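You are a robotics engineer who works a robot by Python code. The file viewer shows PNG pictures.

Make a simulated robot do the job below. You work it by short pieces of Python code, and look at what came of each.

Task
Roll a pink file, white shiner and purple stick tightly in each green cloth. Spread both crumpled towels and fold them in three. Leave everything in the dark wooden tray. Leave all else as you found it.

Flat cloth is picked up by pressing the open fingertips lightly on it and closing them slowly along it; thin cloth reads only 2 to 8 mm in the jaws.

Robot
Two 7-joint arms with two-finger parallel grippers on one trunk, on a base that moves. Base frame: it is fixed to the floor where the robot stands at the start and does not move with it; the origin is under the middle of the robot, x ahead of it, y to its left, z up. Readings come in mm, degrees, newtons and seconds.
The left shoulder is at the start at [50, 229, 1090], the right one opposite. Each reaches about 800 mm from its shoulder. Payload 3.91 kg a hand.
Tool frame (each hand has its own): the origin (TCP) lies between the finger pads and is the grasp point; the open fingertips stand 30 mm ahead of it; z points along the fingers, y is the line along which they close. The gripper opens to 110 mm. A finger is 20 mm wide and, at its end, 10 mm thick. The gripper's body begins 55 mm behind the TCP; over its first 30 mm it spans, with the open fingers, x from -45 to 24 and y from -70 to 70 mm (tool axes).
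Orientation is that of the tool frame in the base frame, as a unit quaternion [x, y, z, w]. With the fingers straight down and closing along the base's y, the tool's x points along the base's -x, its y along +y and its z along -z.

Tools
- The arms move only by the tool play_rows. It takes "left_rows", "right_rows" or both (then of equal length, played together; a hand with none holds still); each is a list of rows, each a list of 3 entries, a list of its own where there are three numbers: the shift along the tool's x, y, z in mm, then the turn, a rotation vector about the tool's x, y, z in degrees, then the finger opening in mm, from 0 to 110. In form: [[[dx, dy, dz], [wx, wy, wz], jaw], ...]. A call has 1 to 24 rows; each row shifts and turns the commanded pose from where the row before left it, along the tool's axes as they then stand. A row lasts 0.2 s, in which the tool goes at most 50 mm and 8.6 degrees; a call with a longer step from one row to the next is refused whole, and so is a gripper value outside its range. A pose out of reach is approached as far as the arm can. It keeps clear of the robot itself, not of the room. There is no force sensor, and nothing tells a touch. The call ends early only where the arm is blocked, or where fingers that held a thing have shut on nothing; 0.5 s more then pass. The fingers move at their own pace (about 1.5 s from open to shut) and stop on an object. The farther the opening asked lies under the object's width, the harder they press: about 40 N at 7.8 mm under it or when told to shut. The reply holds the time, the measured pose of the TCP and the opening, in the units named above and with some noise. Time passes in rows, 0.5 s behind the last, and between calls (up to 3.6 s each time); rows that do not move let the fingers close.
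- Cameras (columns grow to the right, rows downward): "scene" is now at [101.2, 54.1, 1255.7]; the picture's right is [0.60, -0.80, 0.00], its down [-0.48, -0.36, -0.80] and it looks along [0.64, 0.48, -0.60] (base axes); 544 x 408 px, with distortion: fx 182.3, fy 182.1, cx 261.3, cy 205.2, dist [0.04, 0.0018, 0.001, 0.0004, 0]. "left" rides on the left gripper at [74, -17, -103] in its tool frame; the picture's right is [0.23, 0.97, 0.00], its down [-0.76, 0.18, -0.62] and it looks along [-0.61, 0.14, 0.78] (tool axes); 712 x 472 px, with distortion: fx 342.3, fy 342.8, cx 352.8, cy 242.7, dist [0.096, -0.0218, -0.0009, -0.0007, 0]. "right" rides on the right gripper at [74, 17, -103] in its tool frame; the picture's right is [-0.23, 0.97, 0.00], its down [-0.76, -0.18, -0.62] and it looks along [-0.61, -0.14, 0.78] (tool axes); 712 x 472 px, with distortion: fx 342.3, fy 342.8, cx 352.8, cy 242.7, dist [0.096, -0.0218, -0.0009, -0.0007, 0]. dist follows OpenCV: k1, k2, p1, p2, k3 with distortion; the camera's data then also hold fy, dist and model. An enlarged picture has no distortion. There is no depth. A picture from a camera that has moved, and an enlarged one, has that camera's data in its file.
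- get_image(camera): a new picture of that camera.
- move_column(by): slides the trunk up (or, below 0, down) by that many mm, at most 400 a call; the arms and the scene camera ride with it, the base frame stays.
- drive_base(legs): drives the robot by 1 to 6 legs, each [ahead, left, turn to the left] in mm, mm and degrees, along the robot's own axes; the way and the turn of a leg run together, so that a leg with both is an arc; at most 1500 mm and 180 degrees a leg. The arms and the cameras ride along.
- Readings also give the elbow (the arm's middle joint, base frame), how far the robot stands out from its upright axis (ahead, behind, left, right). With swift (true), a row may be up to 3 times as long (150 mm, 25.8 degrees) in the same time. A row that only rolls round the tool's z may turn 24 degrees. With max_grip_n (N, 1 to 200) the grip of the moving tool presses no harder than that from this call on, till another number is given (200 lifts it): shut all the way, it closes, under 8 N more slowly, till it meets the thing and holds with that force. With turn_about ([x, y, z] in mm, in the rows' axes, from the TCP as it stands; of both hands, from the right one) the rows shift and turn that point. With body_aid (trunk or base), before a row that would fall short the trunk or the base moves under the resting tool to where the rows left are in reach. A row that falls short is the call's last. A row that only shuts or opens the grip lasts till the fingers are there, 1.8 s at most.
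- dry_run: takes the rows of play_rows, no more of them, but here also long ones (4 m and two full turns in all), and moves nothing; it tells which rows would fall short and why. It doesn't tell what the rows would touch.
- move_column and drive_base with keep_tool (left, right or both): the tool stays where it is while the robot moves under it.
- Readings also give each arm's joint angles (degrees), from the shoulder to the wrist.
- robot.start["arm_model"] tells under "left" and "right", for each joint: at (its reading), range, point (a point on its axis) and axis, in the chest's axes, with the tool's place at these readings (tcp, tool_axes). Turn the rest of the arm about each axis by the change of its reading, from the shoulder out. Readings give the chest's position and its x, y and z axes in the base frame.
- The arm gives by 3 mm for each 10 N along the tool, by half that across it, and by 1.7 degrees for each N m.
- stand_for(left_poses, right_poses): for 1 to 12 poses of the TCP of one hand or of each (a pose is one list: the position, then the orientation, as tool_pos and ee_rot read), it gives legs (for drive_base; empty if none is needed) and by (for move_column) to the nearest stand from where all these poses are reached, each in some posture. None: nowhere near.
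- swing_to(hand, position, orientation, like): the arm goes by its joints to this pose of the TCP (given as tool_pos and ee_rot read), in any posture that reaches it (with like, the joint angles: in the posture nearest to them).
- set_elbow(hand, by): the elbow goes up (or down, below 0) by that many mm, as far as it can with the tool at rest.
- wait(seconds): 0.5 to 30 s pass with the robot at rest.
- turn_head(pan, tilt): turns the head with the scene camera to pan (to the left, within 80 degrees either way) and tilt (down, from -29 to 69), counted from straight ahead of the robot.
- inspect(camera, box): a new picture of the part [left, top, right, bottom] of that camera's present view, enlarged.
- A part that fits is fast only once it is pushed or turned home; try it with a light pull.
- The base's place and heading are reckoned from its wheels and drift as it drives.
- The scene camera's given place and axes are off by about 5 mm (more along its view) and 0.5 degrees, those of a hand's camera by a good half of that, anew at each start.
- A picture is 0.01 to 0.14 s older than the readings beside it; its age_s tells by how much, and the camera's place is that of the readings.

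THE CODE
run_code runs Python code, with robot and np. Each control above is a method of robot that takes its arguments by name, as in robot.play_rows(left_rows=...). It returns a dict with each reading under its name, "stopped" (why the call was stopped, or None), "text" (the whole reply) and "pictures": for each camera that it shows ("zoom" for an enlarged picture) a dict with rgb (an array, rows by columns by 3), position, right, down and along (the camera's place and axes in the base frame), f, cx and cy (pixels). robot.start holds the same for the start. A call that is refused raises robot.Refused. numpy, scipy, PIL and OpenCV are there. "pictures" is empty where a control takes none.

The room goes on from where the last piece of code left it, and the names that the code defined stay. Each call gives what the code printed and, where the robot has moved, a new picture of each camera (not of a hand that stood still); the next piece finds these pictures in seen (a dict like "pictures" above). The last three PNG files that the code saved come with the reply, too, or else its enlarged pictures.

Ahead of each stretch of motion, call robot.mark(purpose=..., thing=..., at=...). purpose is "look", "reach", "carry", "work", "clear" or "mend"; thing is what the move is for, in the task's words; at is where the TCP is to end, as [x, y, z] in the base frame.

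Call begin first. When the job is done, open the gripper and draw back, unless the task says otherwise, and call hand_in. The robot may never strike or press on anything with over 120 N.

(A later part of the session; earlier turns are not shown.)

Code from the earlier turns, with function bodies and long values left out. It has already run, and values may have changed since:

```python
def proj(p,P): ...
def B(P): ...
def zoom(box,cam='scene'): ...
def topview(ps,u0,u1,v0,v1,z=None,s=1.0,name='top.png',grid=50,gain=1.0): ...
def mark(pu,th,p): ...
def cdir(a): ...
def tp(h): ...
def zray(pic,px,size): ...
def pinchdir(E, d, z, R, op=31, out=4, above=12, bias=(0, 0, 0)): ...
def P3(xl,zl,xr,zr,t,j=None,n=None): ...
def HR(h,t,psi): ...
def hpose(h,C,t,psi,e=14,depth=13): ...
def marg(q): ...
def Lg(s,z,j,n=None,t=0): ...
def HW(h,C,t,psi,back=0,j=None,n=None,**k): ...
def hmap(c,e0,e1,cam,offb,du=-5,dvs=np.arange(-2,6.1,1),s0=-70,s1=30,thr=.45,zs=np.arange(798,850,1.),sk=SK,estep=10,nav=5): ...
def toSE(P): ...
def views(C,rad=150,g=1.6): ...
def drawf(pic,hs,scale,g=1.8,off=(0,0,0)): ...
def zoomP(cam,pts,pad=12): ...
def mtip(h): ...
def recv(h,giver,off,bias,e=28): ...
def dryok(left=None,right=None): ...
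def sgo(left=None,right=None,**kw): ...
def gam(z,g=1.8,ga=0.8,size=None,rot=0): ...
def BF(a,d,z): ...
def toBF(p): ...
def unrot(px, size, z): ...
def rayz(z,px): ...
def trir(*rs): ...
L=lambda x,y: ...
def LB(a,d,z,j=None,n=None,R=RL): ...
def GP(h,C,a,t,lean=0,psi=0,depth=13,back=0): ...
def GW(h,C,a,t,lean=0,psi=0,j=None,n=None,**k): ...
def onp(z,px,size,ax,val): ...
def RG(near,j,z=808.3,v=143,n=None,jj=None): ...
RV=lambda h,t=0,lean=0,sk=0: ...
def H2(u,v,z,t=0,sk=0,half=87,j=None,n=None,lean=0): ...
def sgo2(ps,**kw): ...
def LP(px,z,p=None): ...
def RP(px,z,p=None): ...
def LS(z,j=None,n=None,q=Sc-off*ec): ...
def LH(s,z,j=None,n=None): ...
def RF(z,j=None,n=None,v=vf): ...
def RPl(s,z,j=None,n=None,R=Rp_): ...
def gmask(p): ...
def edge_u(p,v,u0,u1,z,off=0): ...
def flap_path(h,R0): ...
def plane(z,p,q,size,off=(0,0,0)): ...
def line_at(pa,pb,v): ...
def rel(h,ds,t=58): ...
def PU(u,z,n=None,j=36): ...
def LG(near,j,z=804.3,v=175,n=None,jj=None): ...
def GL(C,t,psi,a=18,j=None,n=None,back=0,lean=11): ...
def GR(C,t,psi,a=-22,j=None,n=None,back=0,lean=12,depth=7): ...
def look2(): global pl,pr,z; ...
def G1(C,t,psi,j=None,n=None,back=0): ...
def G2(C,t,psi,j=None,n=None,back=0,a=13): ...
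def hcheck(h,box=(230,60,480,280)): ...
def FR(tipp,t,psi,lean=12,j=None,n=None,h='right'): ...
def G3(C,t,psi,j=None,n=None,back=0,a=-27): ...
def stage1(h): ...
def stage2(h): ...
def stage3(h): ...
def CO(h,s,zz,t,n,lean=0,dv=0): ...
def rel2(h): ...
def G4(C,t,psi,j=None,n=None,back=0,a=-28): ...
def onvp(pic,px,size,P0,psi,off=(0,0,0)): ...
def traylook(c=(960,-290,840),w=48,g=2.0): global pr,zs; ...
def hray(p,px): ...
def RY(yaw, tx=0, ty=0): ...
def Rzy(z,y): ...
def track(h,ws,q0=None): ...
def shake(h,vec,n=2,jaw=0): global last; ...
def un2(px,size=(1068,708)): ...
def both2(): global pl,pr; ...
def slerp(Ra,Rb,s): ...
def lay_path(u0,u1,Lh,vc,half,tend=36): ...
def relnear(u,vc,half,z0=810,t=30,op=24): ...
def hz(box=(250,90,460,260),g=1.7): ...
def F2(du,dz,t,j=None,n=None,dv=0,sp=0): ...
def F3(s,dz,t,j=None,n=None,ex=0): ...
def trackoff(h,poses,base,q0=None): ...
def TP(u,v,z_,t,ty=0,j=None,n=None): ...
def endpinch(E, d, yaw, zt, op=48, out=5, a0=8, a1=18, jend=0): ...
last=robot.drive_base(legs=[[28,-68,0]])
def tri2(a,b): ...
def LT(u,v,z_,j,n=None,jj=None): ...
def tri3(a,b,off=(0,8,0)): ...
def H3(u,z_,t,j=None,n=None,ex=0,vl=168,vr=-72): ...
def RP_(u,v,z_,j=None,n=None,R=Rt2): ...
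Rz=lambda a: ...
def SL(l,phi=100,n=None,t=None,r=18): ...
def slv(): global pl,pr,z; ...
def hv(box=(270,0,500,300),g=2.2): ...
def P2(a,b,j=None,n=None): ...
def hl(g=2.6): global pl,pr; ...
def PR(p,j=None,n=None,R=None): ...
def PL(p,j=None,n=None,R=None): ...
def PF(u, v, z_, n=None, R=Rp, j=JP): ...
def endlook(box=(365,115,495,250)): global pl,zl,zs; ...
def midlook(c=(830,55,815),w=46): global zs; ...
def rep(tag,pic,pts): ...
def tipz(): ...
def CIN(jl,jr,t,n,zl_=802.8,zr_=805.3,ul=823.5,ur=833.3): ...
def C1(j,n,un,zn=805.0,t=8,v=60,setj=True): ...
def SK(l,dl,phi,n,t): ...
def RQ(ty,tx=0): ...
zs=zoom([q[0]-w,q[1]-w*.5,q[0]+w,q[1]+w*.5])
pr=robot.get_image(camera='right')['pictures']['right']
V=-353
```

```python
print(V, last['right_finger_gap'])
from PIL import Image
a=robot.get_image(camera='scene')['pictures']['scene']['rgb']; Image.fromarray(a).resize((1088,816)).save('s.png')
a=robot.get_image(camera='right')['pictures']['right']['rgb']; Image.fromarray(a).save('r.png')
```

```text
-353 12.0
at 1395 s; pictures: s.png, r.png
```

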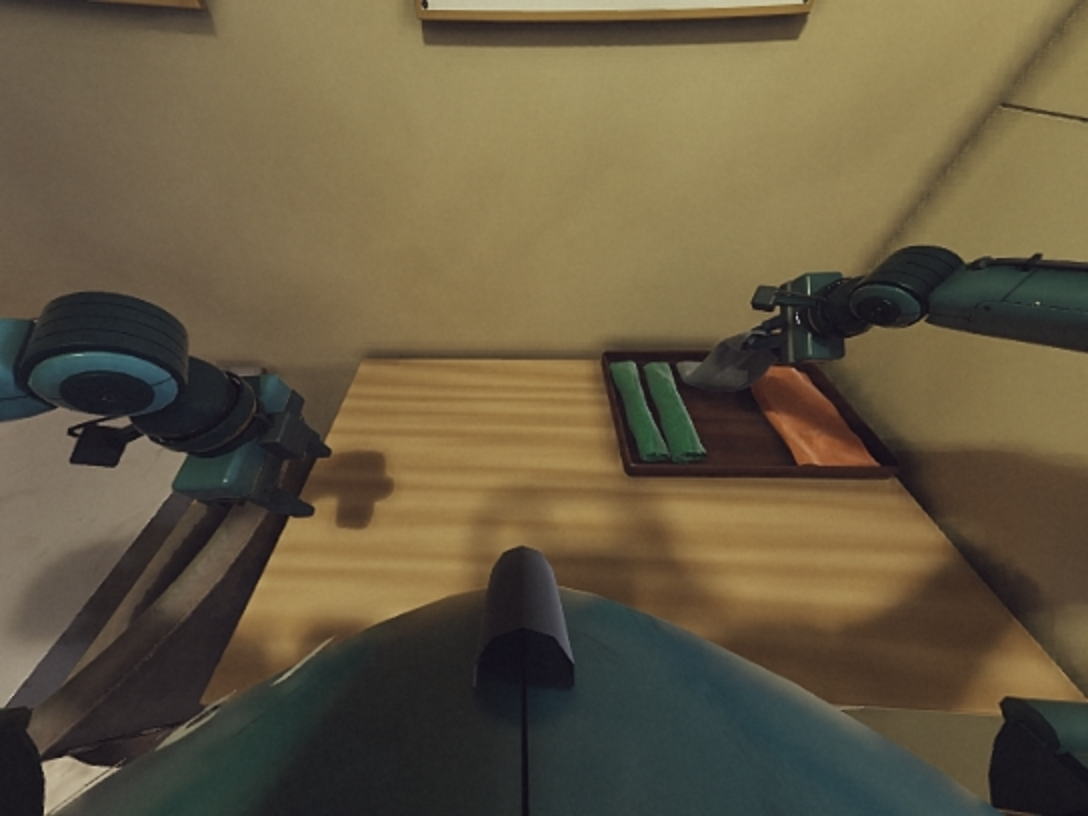

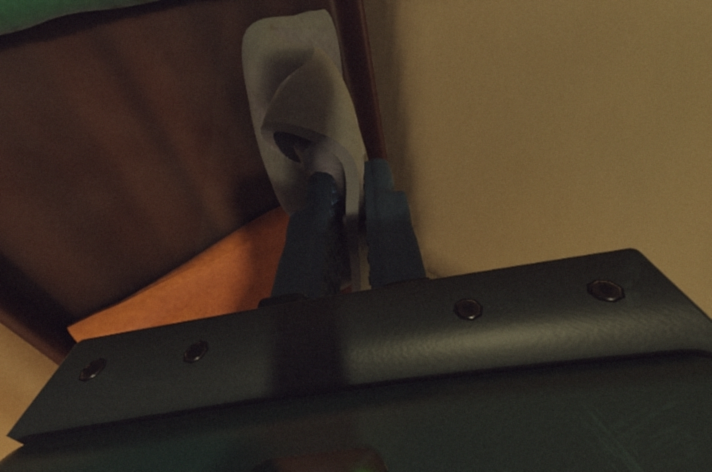

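```python
mark('carry','grey towel',(870,V,850))
sgo(right=[TP(925,V,930,40,n=2),TP(888,V,885,38,n=2),TP(866,V,852,36,n=2)])
traylook((960,-350,840),55)
print(last['right_finger_gap'])
```

```text
12.0
at 1397 s; pictures: scene, right, b.png, a.png
```

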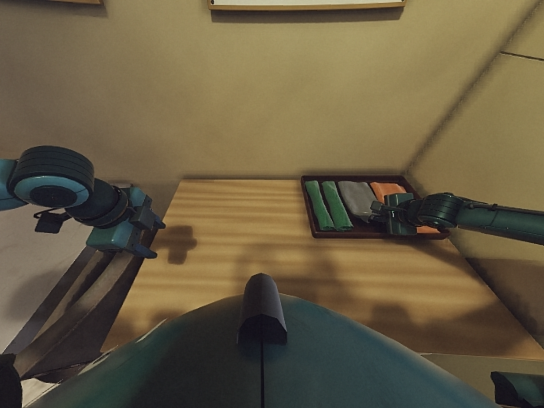

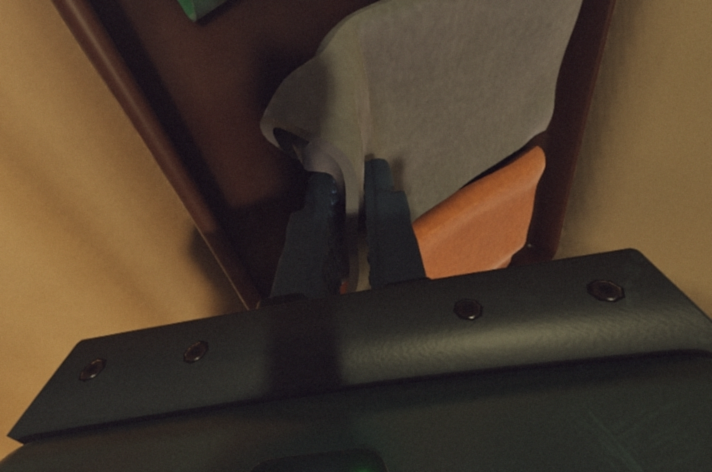

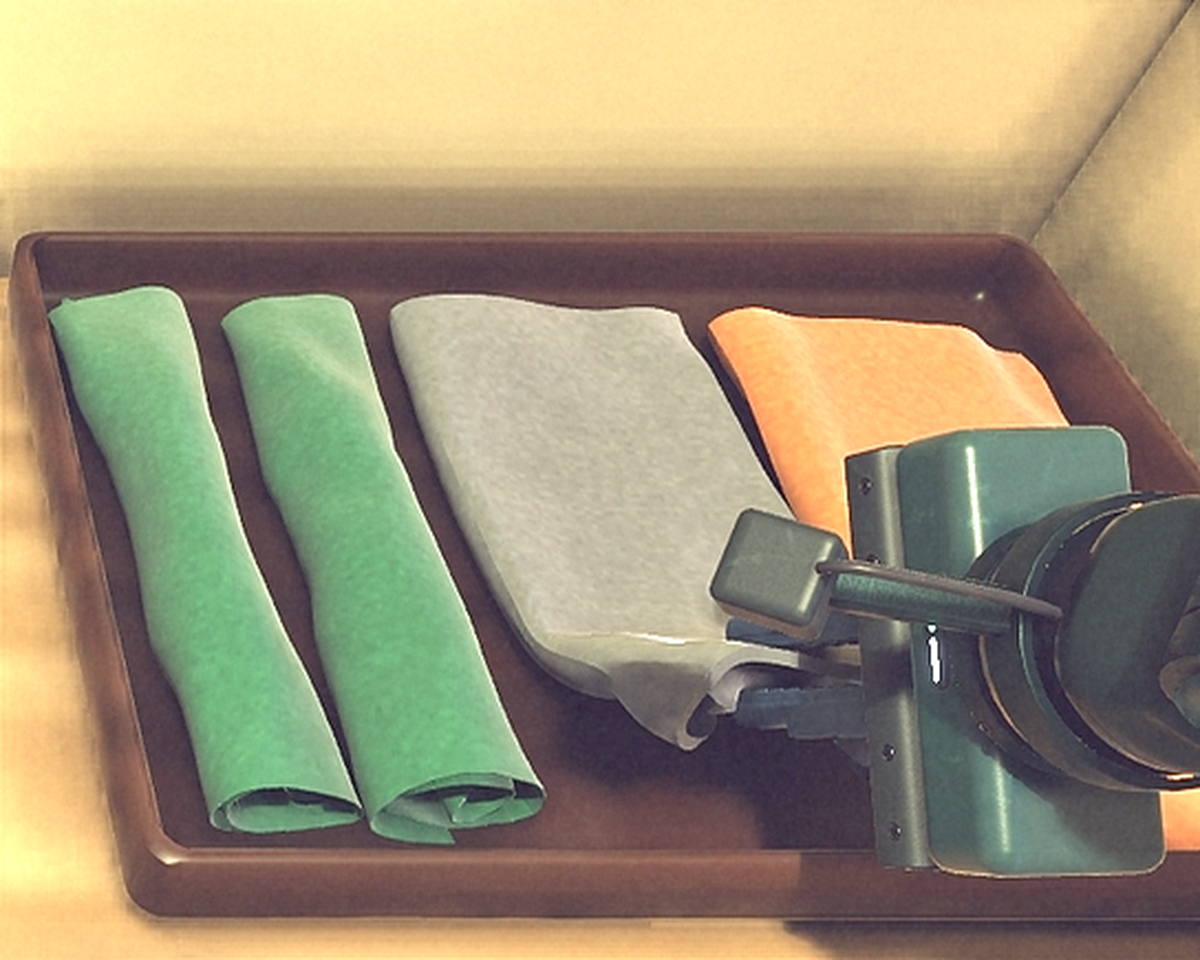

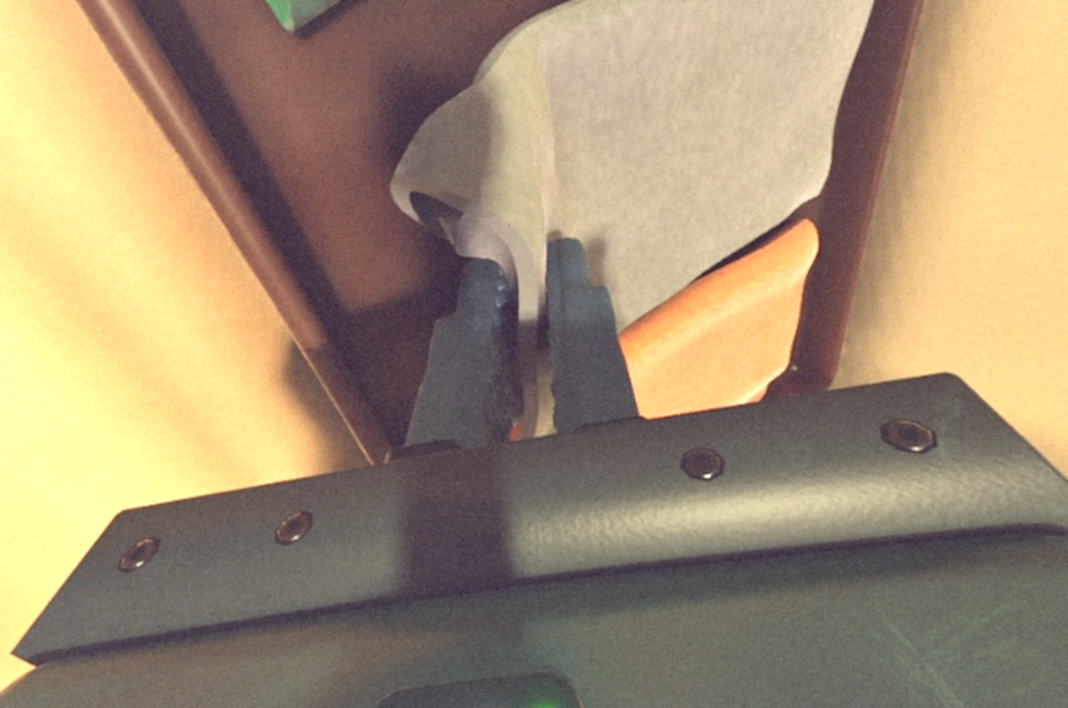

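```python
mark('carry','grey towel',(870,V,850))
sgo(right=[TP(867,V,838,34,n=2),TP(868,V,826,32,n=2)])
traylook((930,-350,840),48)
print(last['right_finger_gap'])
```

```text
12.0
at 1398 s; pictures: scene, right, b.png, a.png
```

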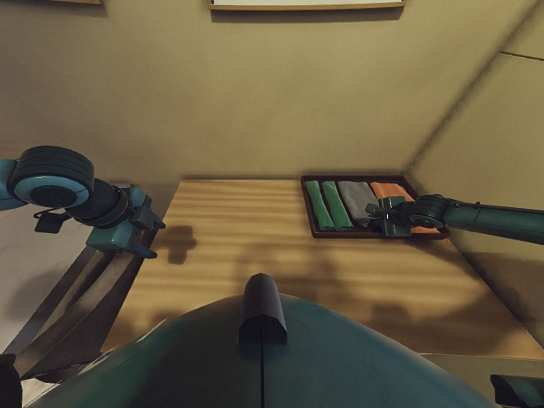

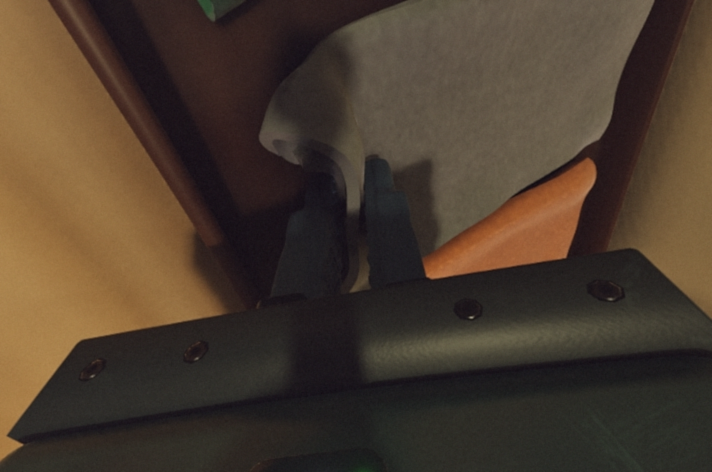

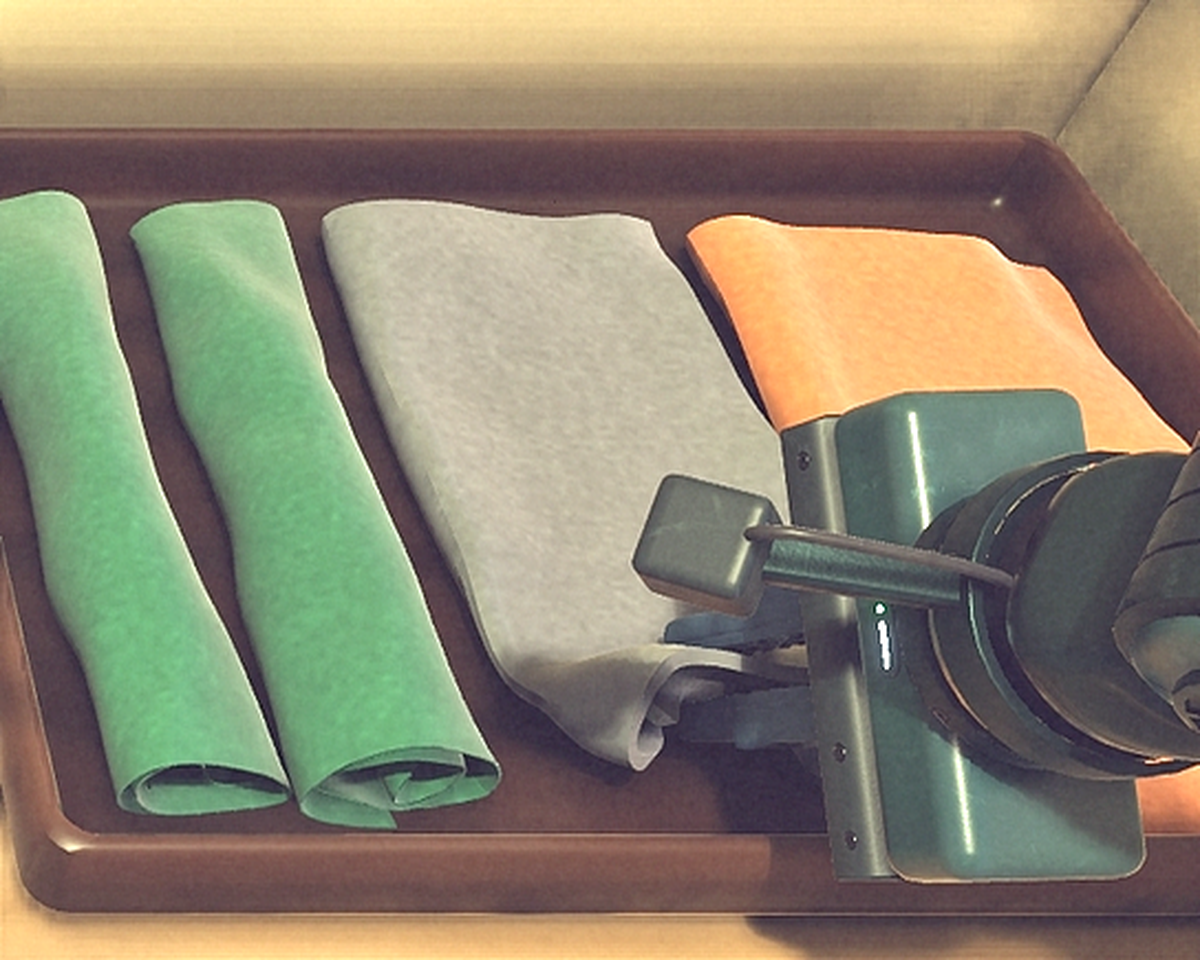

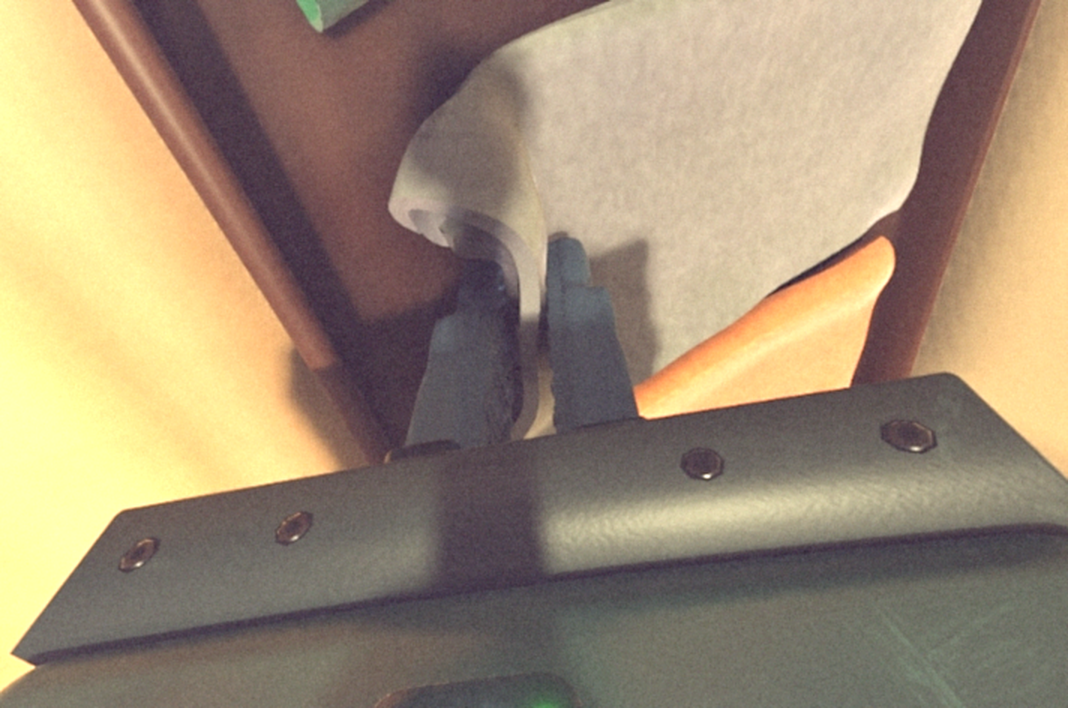

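```python
mark('clear','grey towel',(850,V,910))
sgo(right=[TP(869,V,829,32,j=22,n=2),TP(868,V,834,32,j=38,n=2),TP(860,V,847,32,j=44,n=2),TP(845,V-10,890,32,j=44,n=2)])
traylook((930,-350,840),48)
print(last['right_finger_gap'])
```

```text
43.9
at 1400 s; pictures: scene, right, b.png, a.png
```

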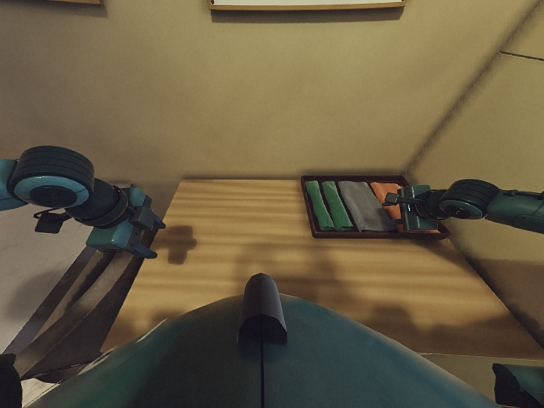

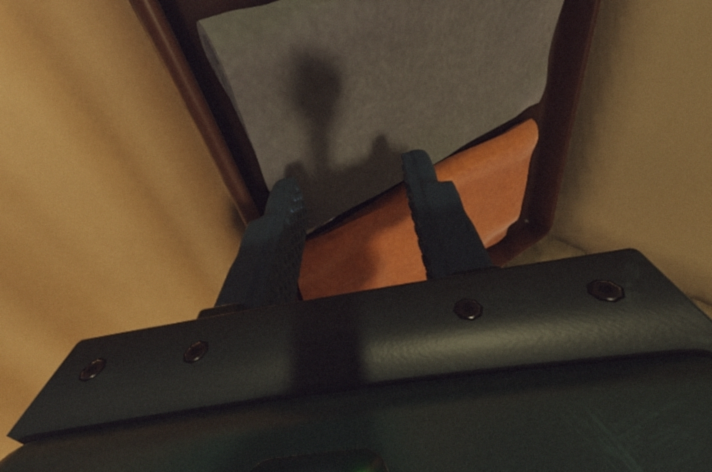

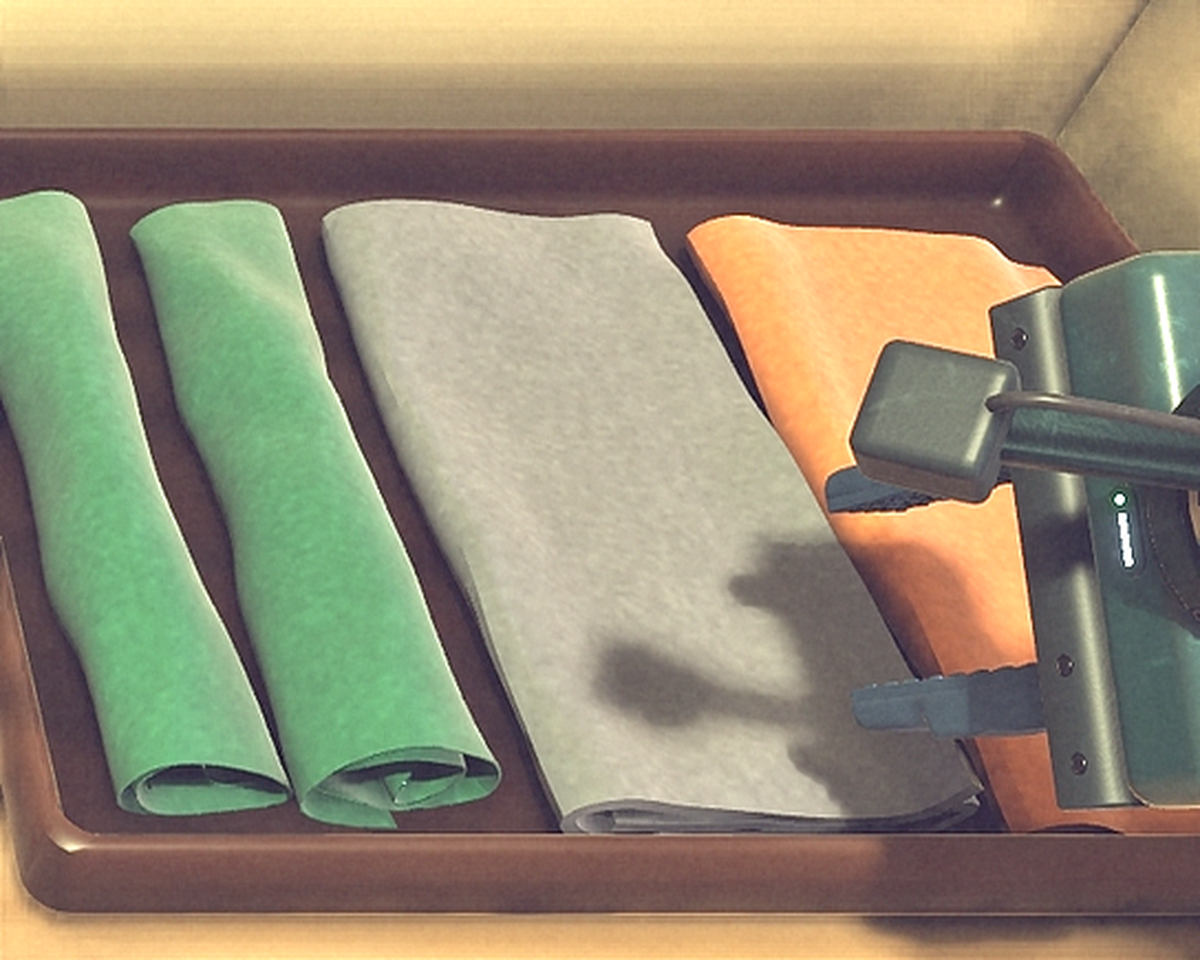

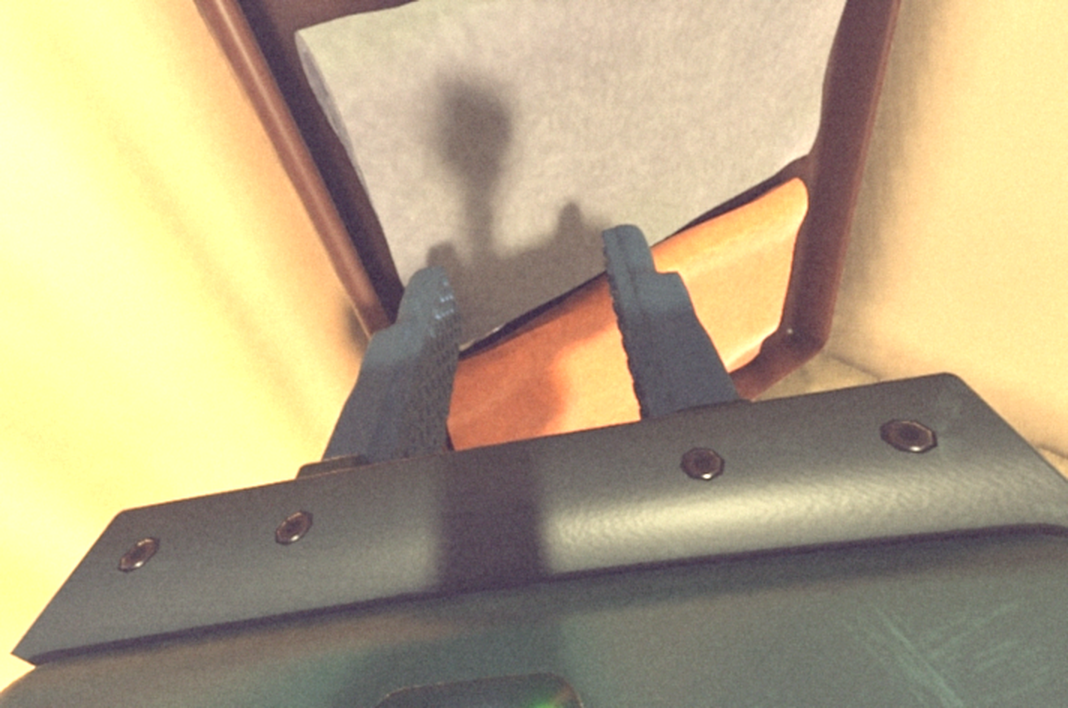

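```python
traylook((960,-300,825),50)
topview([zs],790,1120,-480,-130,z=822,s=3.0,name='top.png',gain=1.8)
ps=robot.get_image(camera='scene')['pictures']['scene'];q=proj(ps,[B((850,-235,820))])[0]
z2=zoom([q[0]-24,q[1]-15,q[0]+24,q[1]+15]);gam(z2,2.4,0.8,size=(1280,800)).save('c.png')
```

```text
at 1400 s; pictures: a.png, top.png, c.png
```

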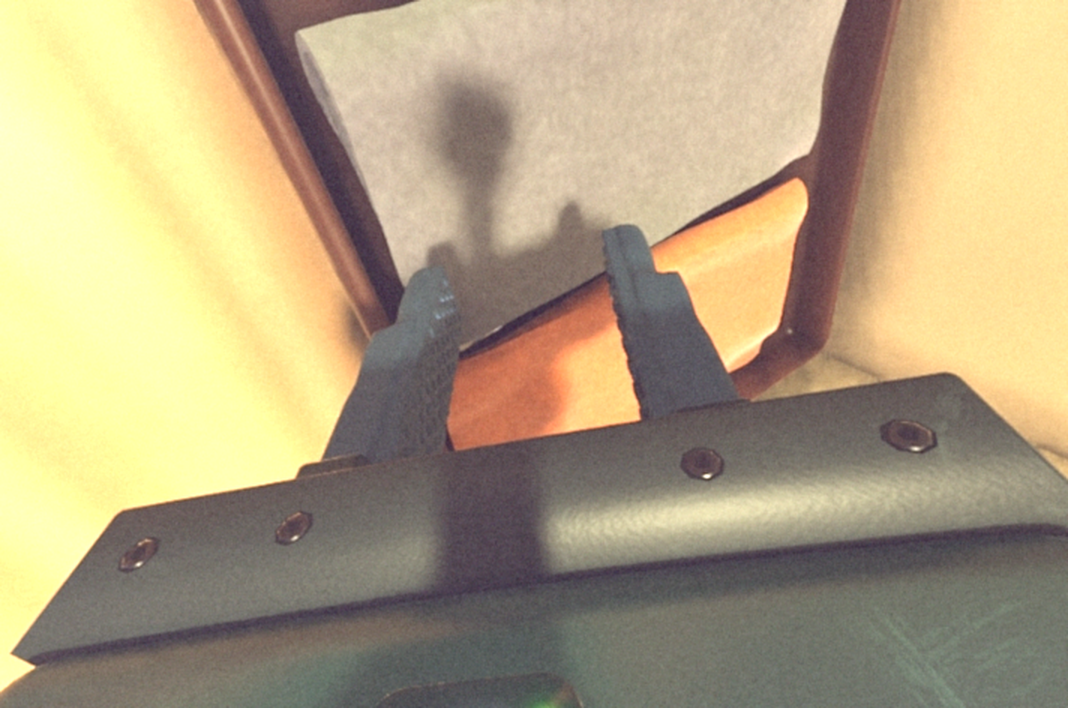

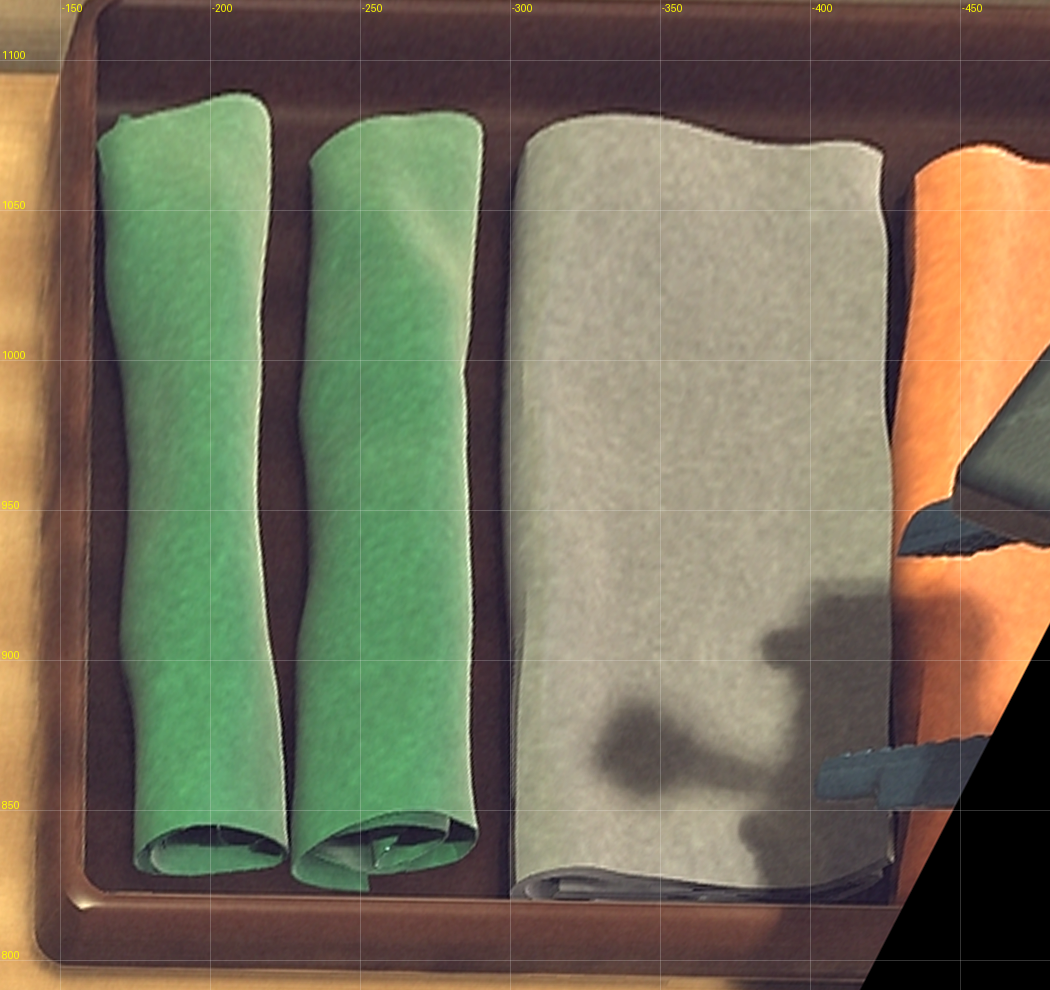

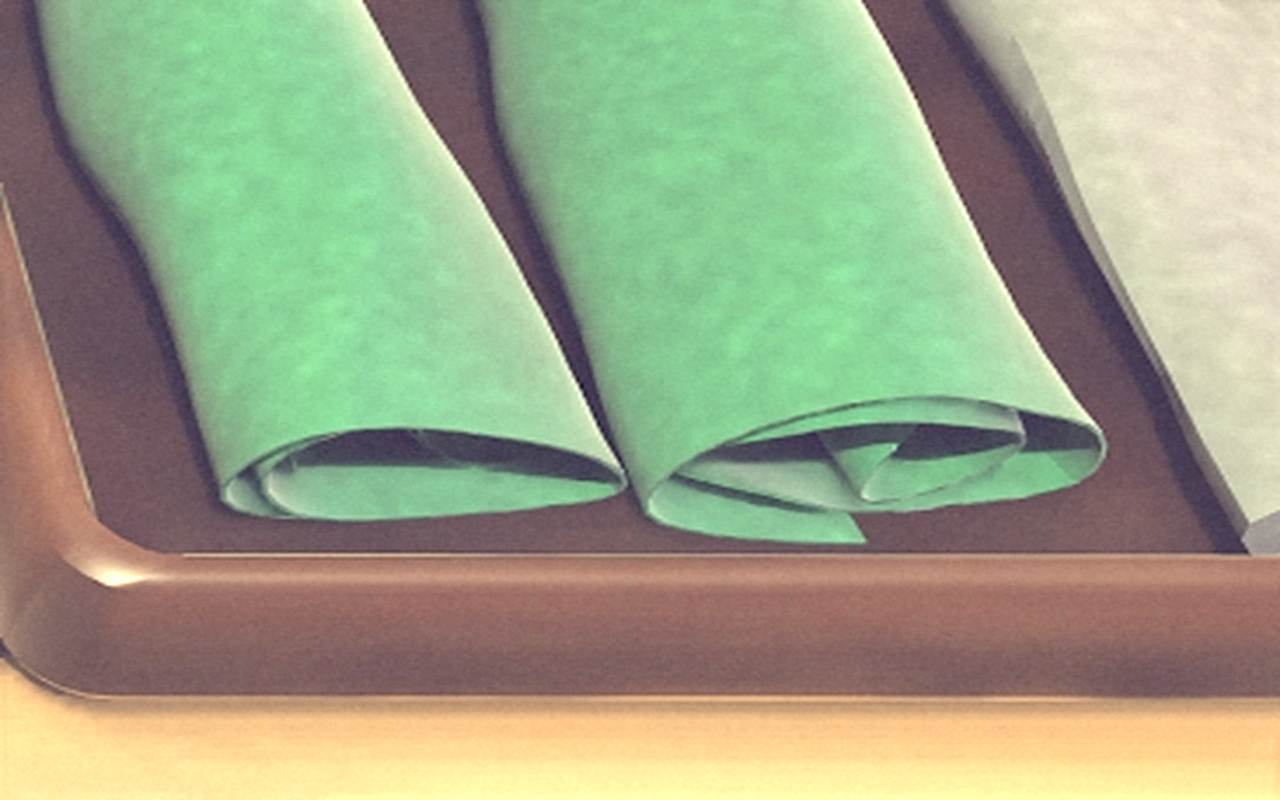

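```python
print(mtip('right'))
```

```text
[ 844.4 -361.7  888.7]
at 1400 s; pictures: none, as the robot has not moved
```

```python
mark('reach','grey towel',(947,-338,850))
sgo(right=[TP(895,-345,880,28,j=75,n=2),TP(940,-328,852,25,j=110,n=2),TP(947,-325,832,25,j=110,n=2),TP(947,-325,822,25,j=110,n=2)])
traylook((960,-270,825),45)
print(mtip('right'),tp('right'))
```

```text
OFF right t: 1401.8
left_tool_pos: [426.7, 629.9, 991.2]
left_ee_rot: [0.46, 0.883, 0.059, 0.074]
left_finger_gap: 60.3
left_joint angles: [102.9, 71.8, -107.6, 137.4, 81.3, -75.5, -22.8]
left_elbow: [128.1, 759.0, 1212.2]
right_tool_pos: [950.9, 269.5, 865.8]
right_ee_rot: [0.449, 0.87, 0.18, 0.097]
right_fi
[ 945.5 -324.8  838.3] [ 947. -325.  822.]
at 1402 s; pictures: scene, right, b.png, a.png
```

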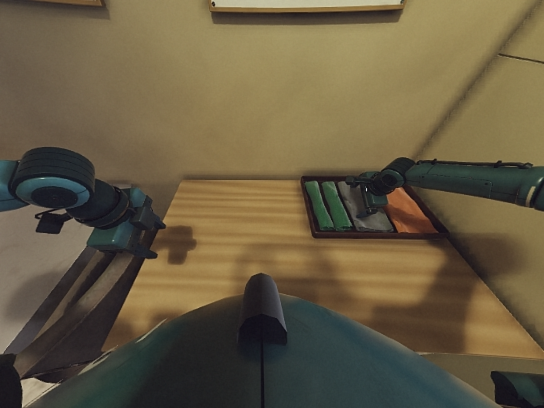

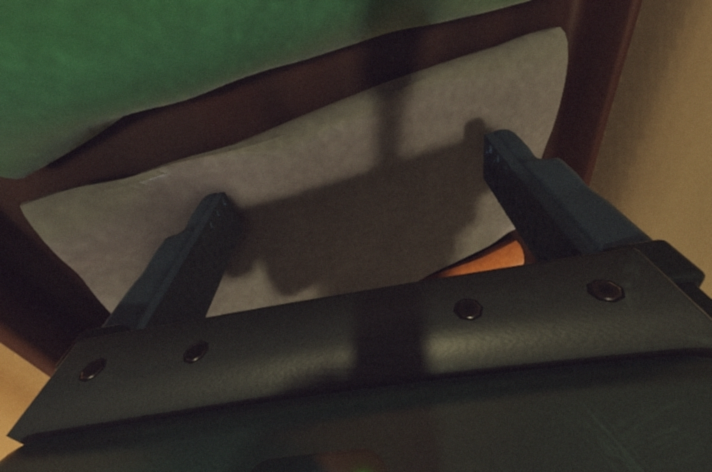

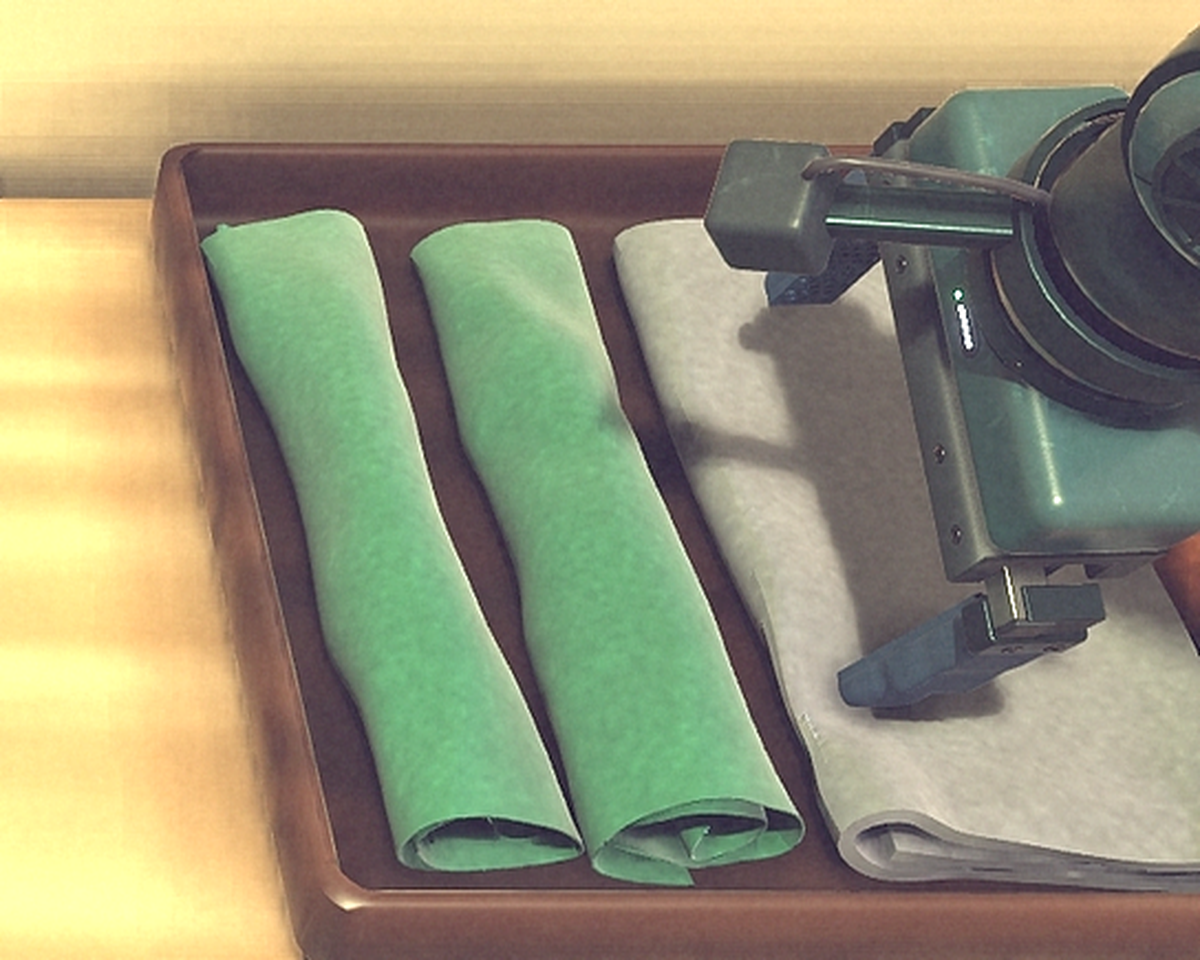

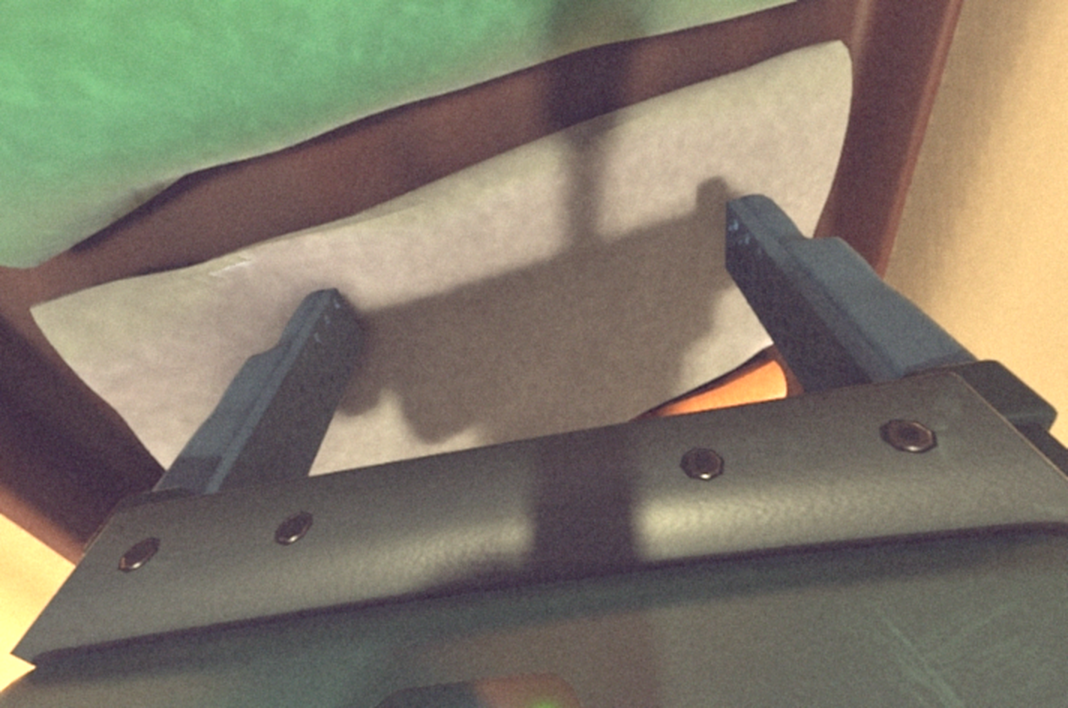

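```python
print(last['text'][-700:]); print(last['stopped'])
mark('mend','grey towel',(947,-325,872))
sgo(right=[TP(946,-325,850,25,j=110,n=1),TP(944,-325,848,12,j=110,n=2),TP(944,-325,838,0,j=110,n=2)])
traylook((960,-270,825),45)
print(mtip('right'),tp('right'))
```

```text
0.883, 0.059, 0.074]
left_finger_gap: 60.3
left_joint angles: [102.9, 71.8, -107.6, 137.4, 81.3, -75.5, -22.8]
left_elbow: [128.1, 759.0, 1212.2]
right_tool_pos: [950.9, 269.5, 865.8]
right_ee_rot: [0.449, 0.87, 0.18, 0.097]
right_finger_gap: 108.7
right_joint angles: [86.8, 52.5, -114.3, 81.7, 75.8, -43.4, 127.8]
right_elbow: [752.1, -4.0, 1173.0]
right joints allow a turn about the tool's z of: [40.0, -300.0]
trunk travel left (down, up): [-411.0, 92.0]
robot x, y, heading: [282.0, 235.7, 34.2]
stands out: [640.0, 300.0, 580.0, 530.0]
chest position: [280.0, 238.5, 1192.3]
chest axes: [[0.8282, 0.5604, 0.003], [-0.5604, 0.8282, -0.0015], [-0.0033, -0.0005, 1.0]]
head pan, tilt: [0.0, 47.9]
None
[ 943.5 -324.2  837.5] [ 944. -325.  838.]
at 1403 s; pictures: scene, right, b.png, a.png
```

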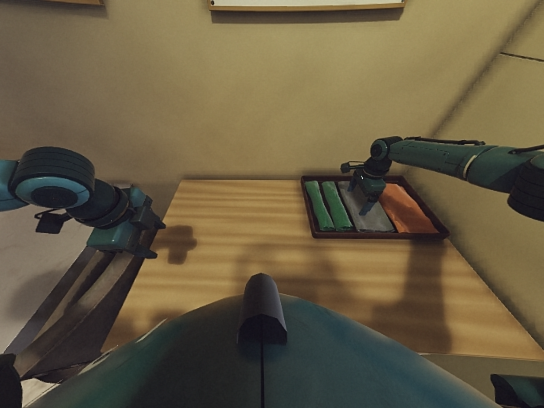

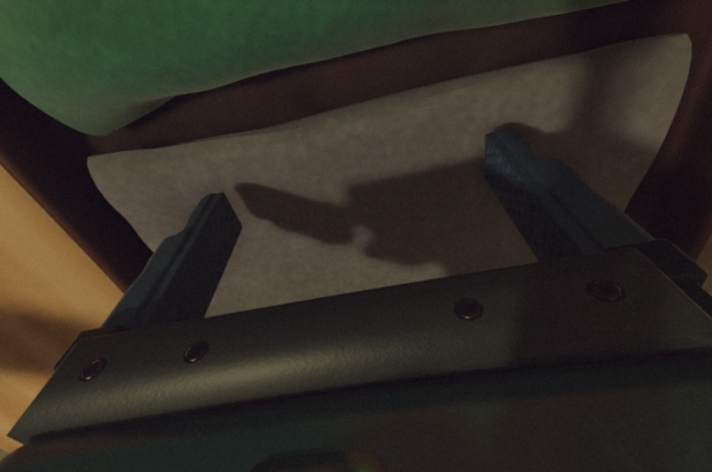

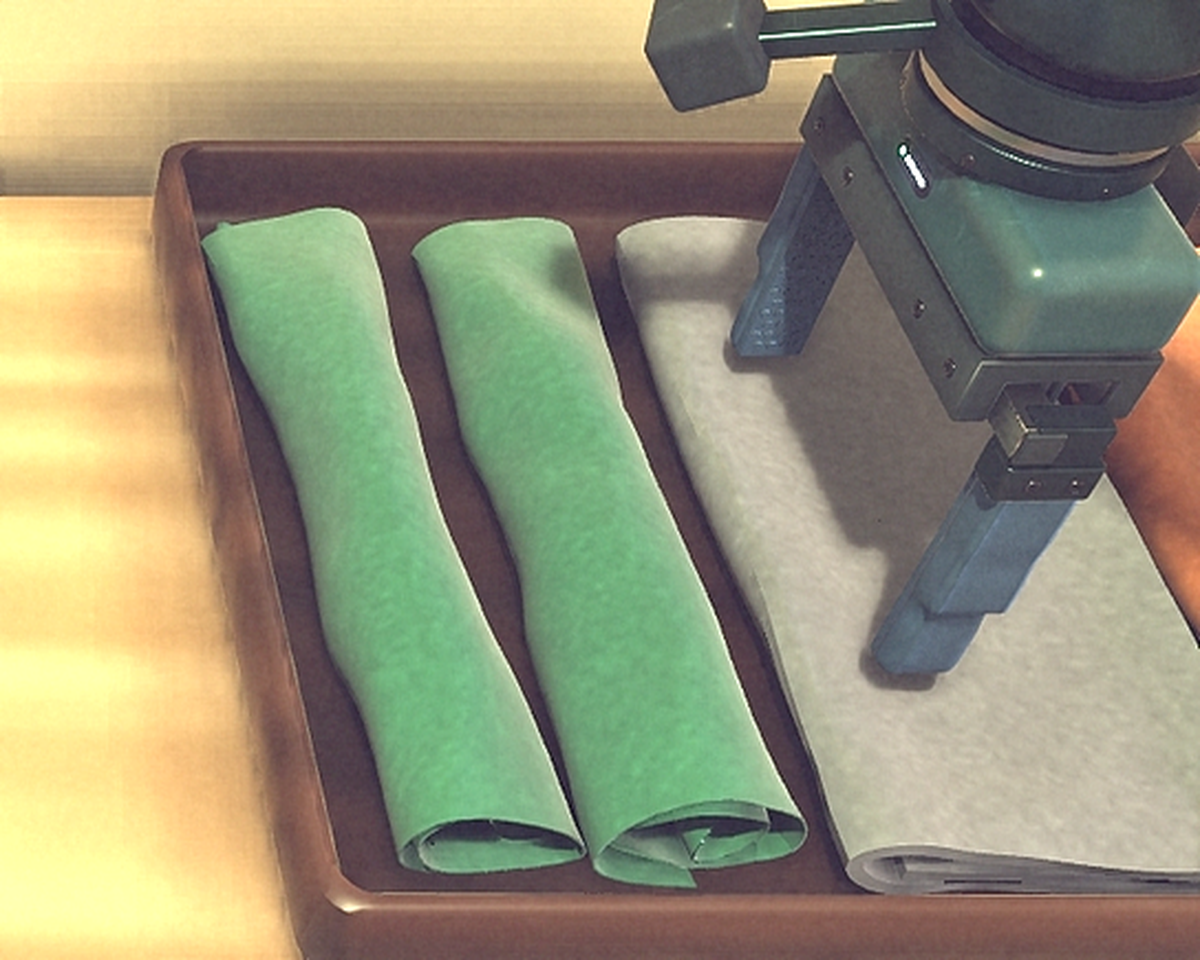

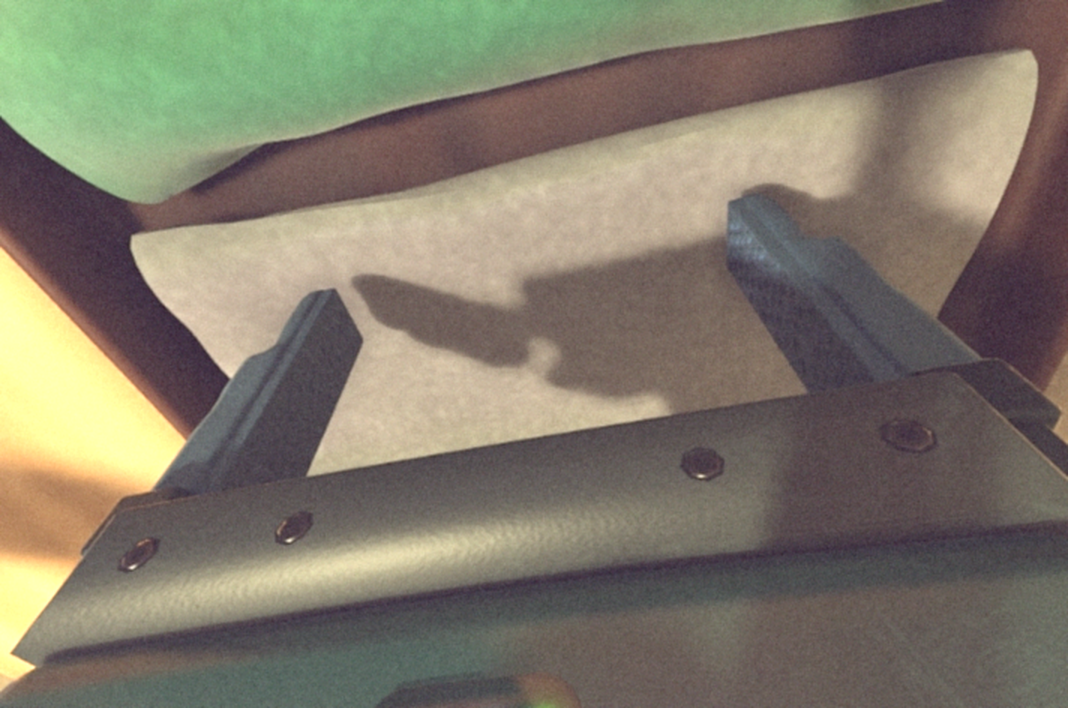

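```python
mark('work','grey towel',(944,-311,847))
sgo(right=[TP(944,-325,824,0,j=110,n=2),TP(944,-325,817,0,j=110,n=2),TP(944,-311,817,0,j=110,n=3)])
traylook((960,-290,825),50)
print(mtip('right'),tp('right'))
```

```text
[ 943.6 -311.4  818.1] [ 944. -311.  817.]
at 1405 s; pictures: scene, right, b.png, a.png
```

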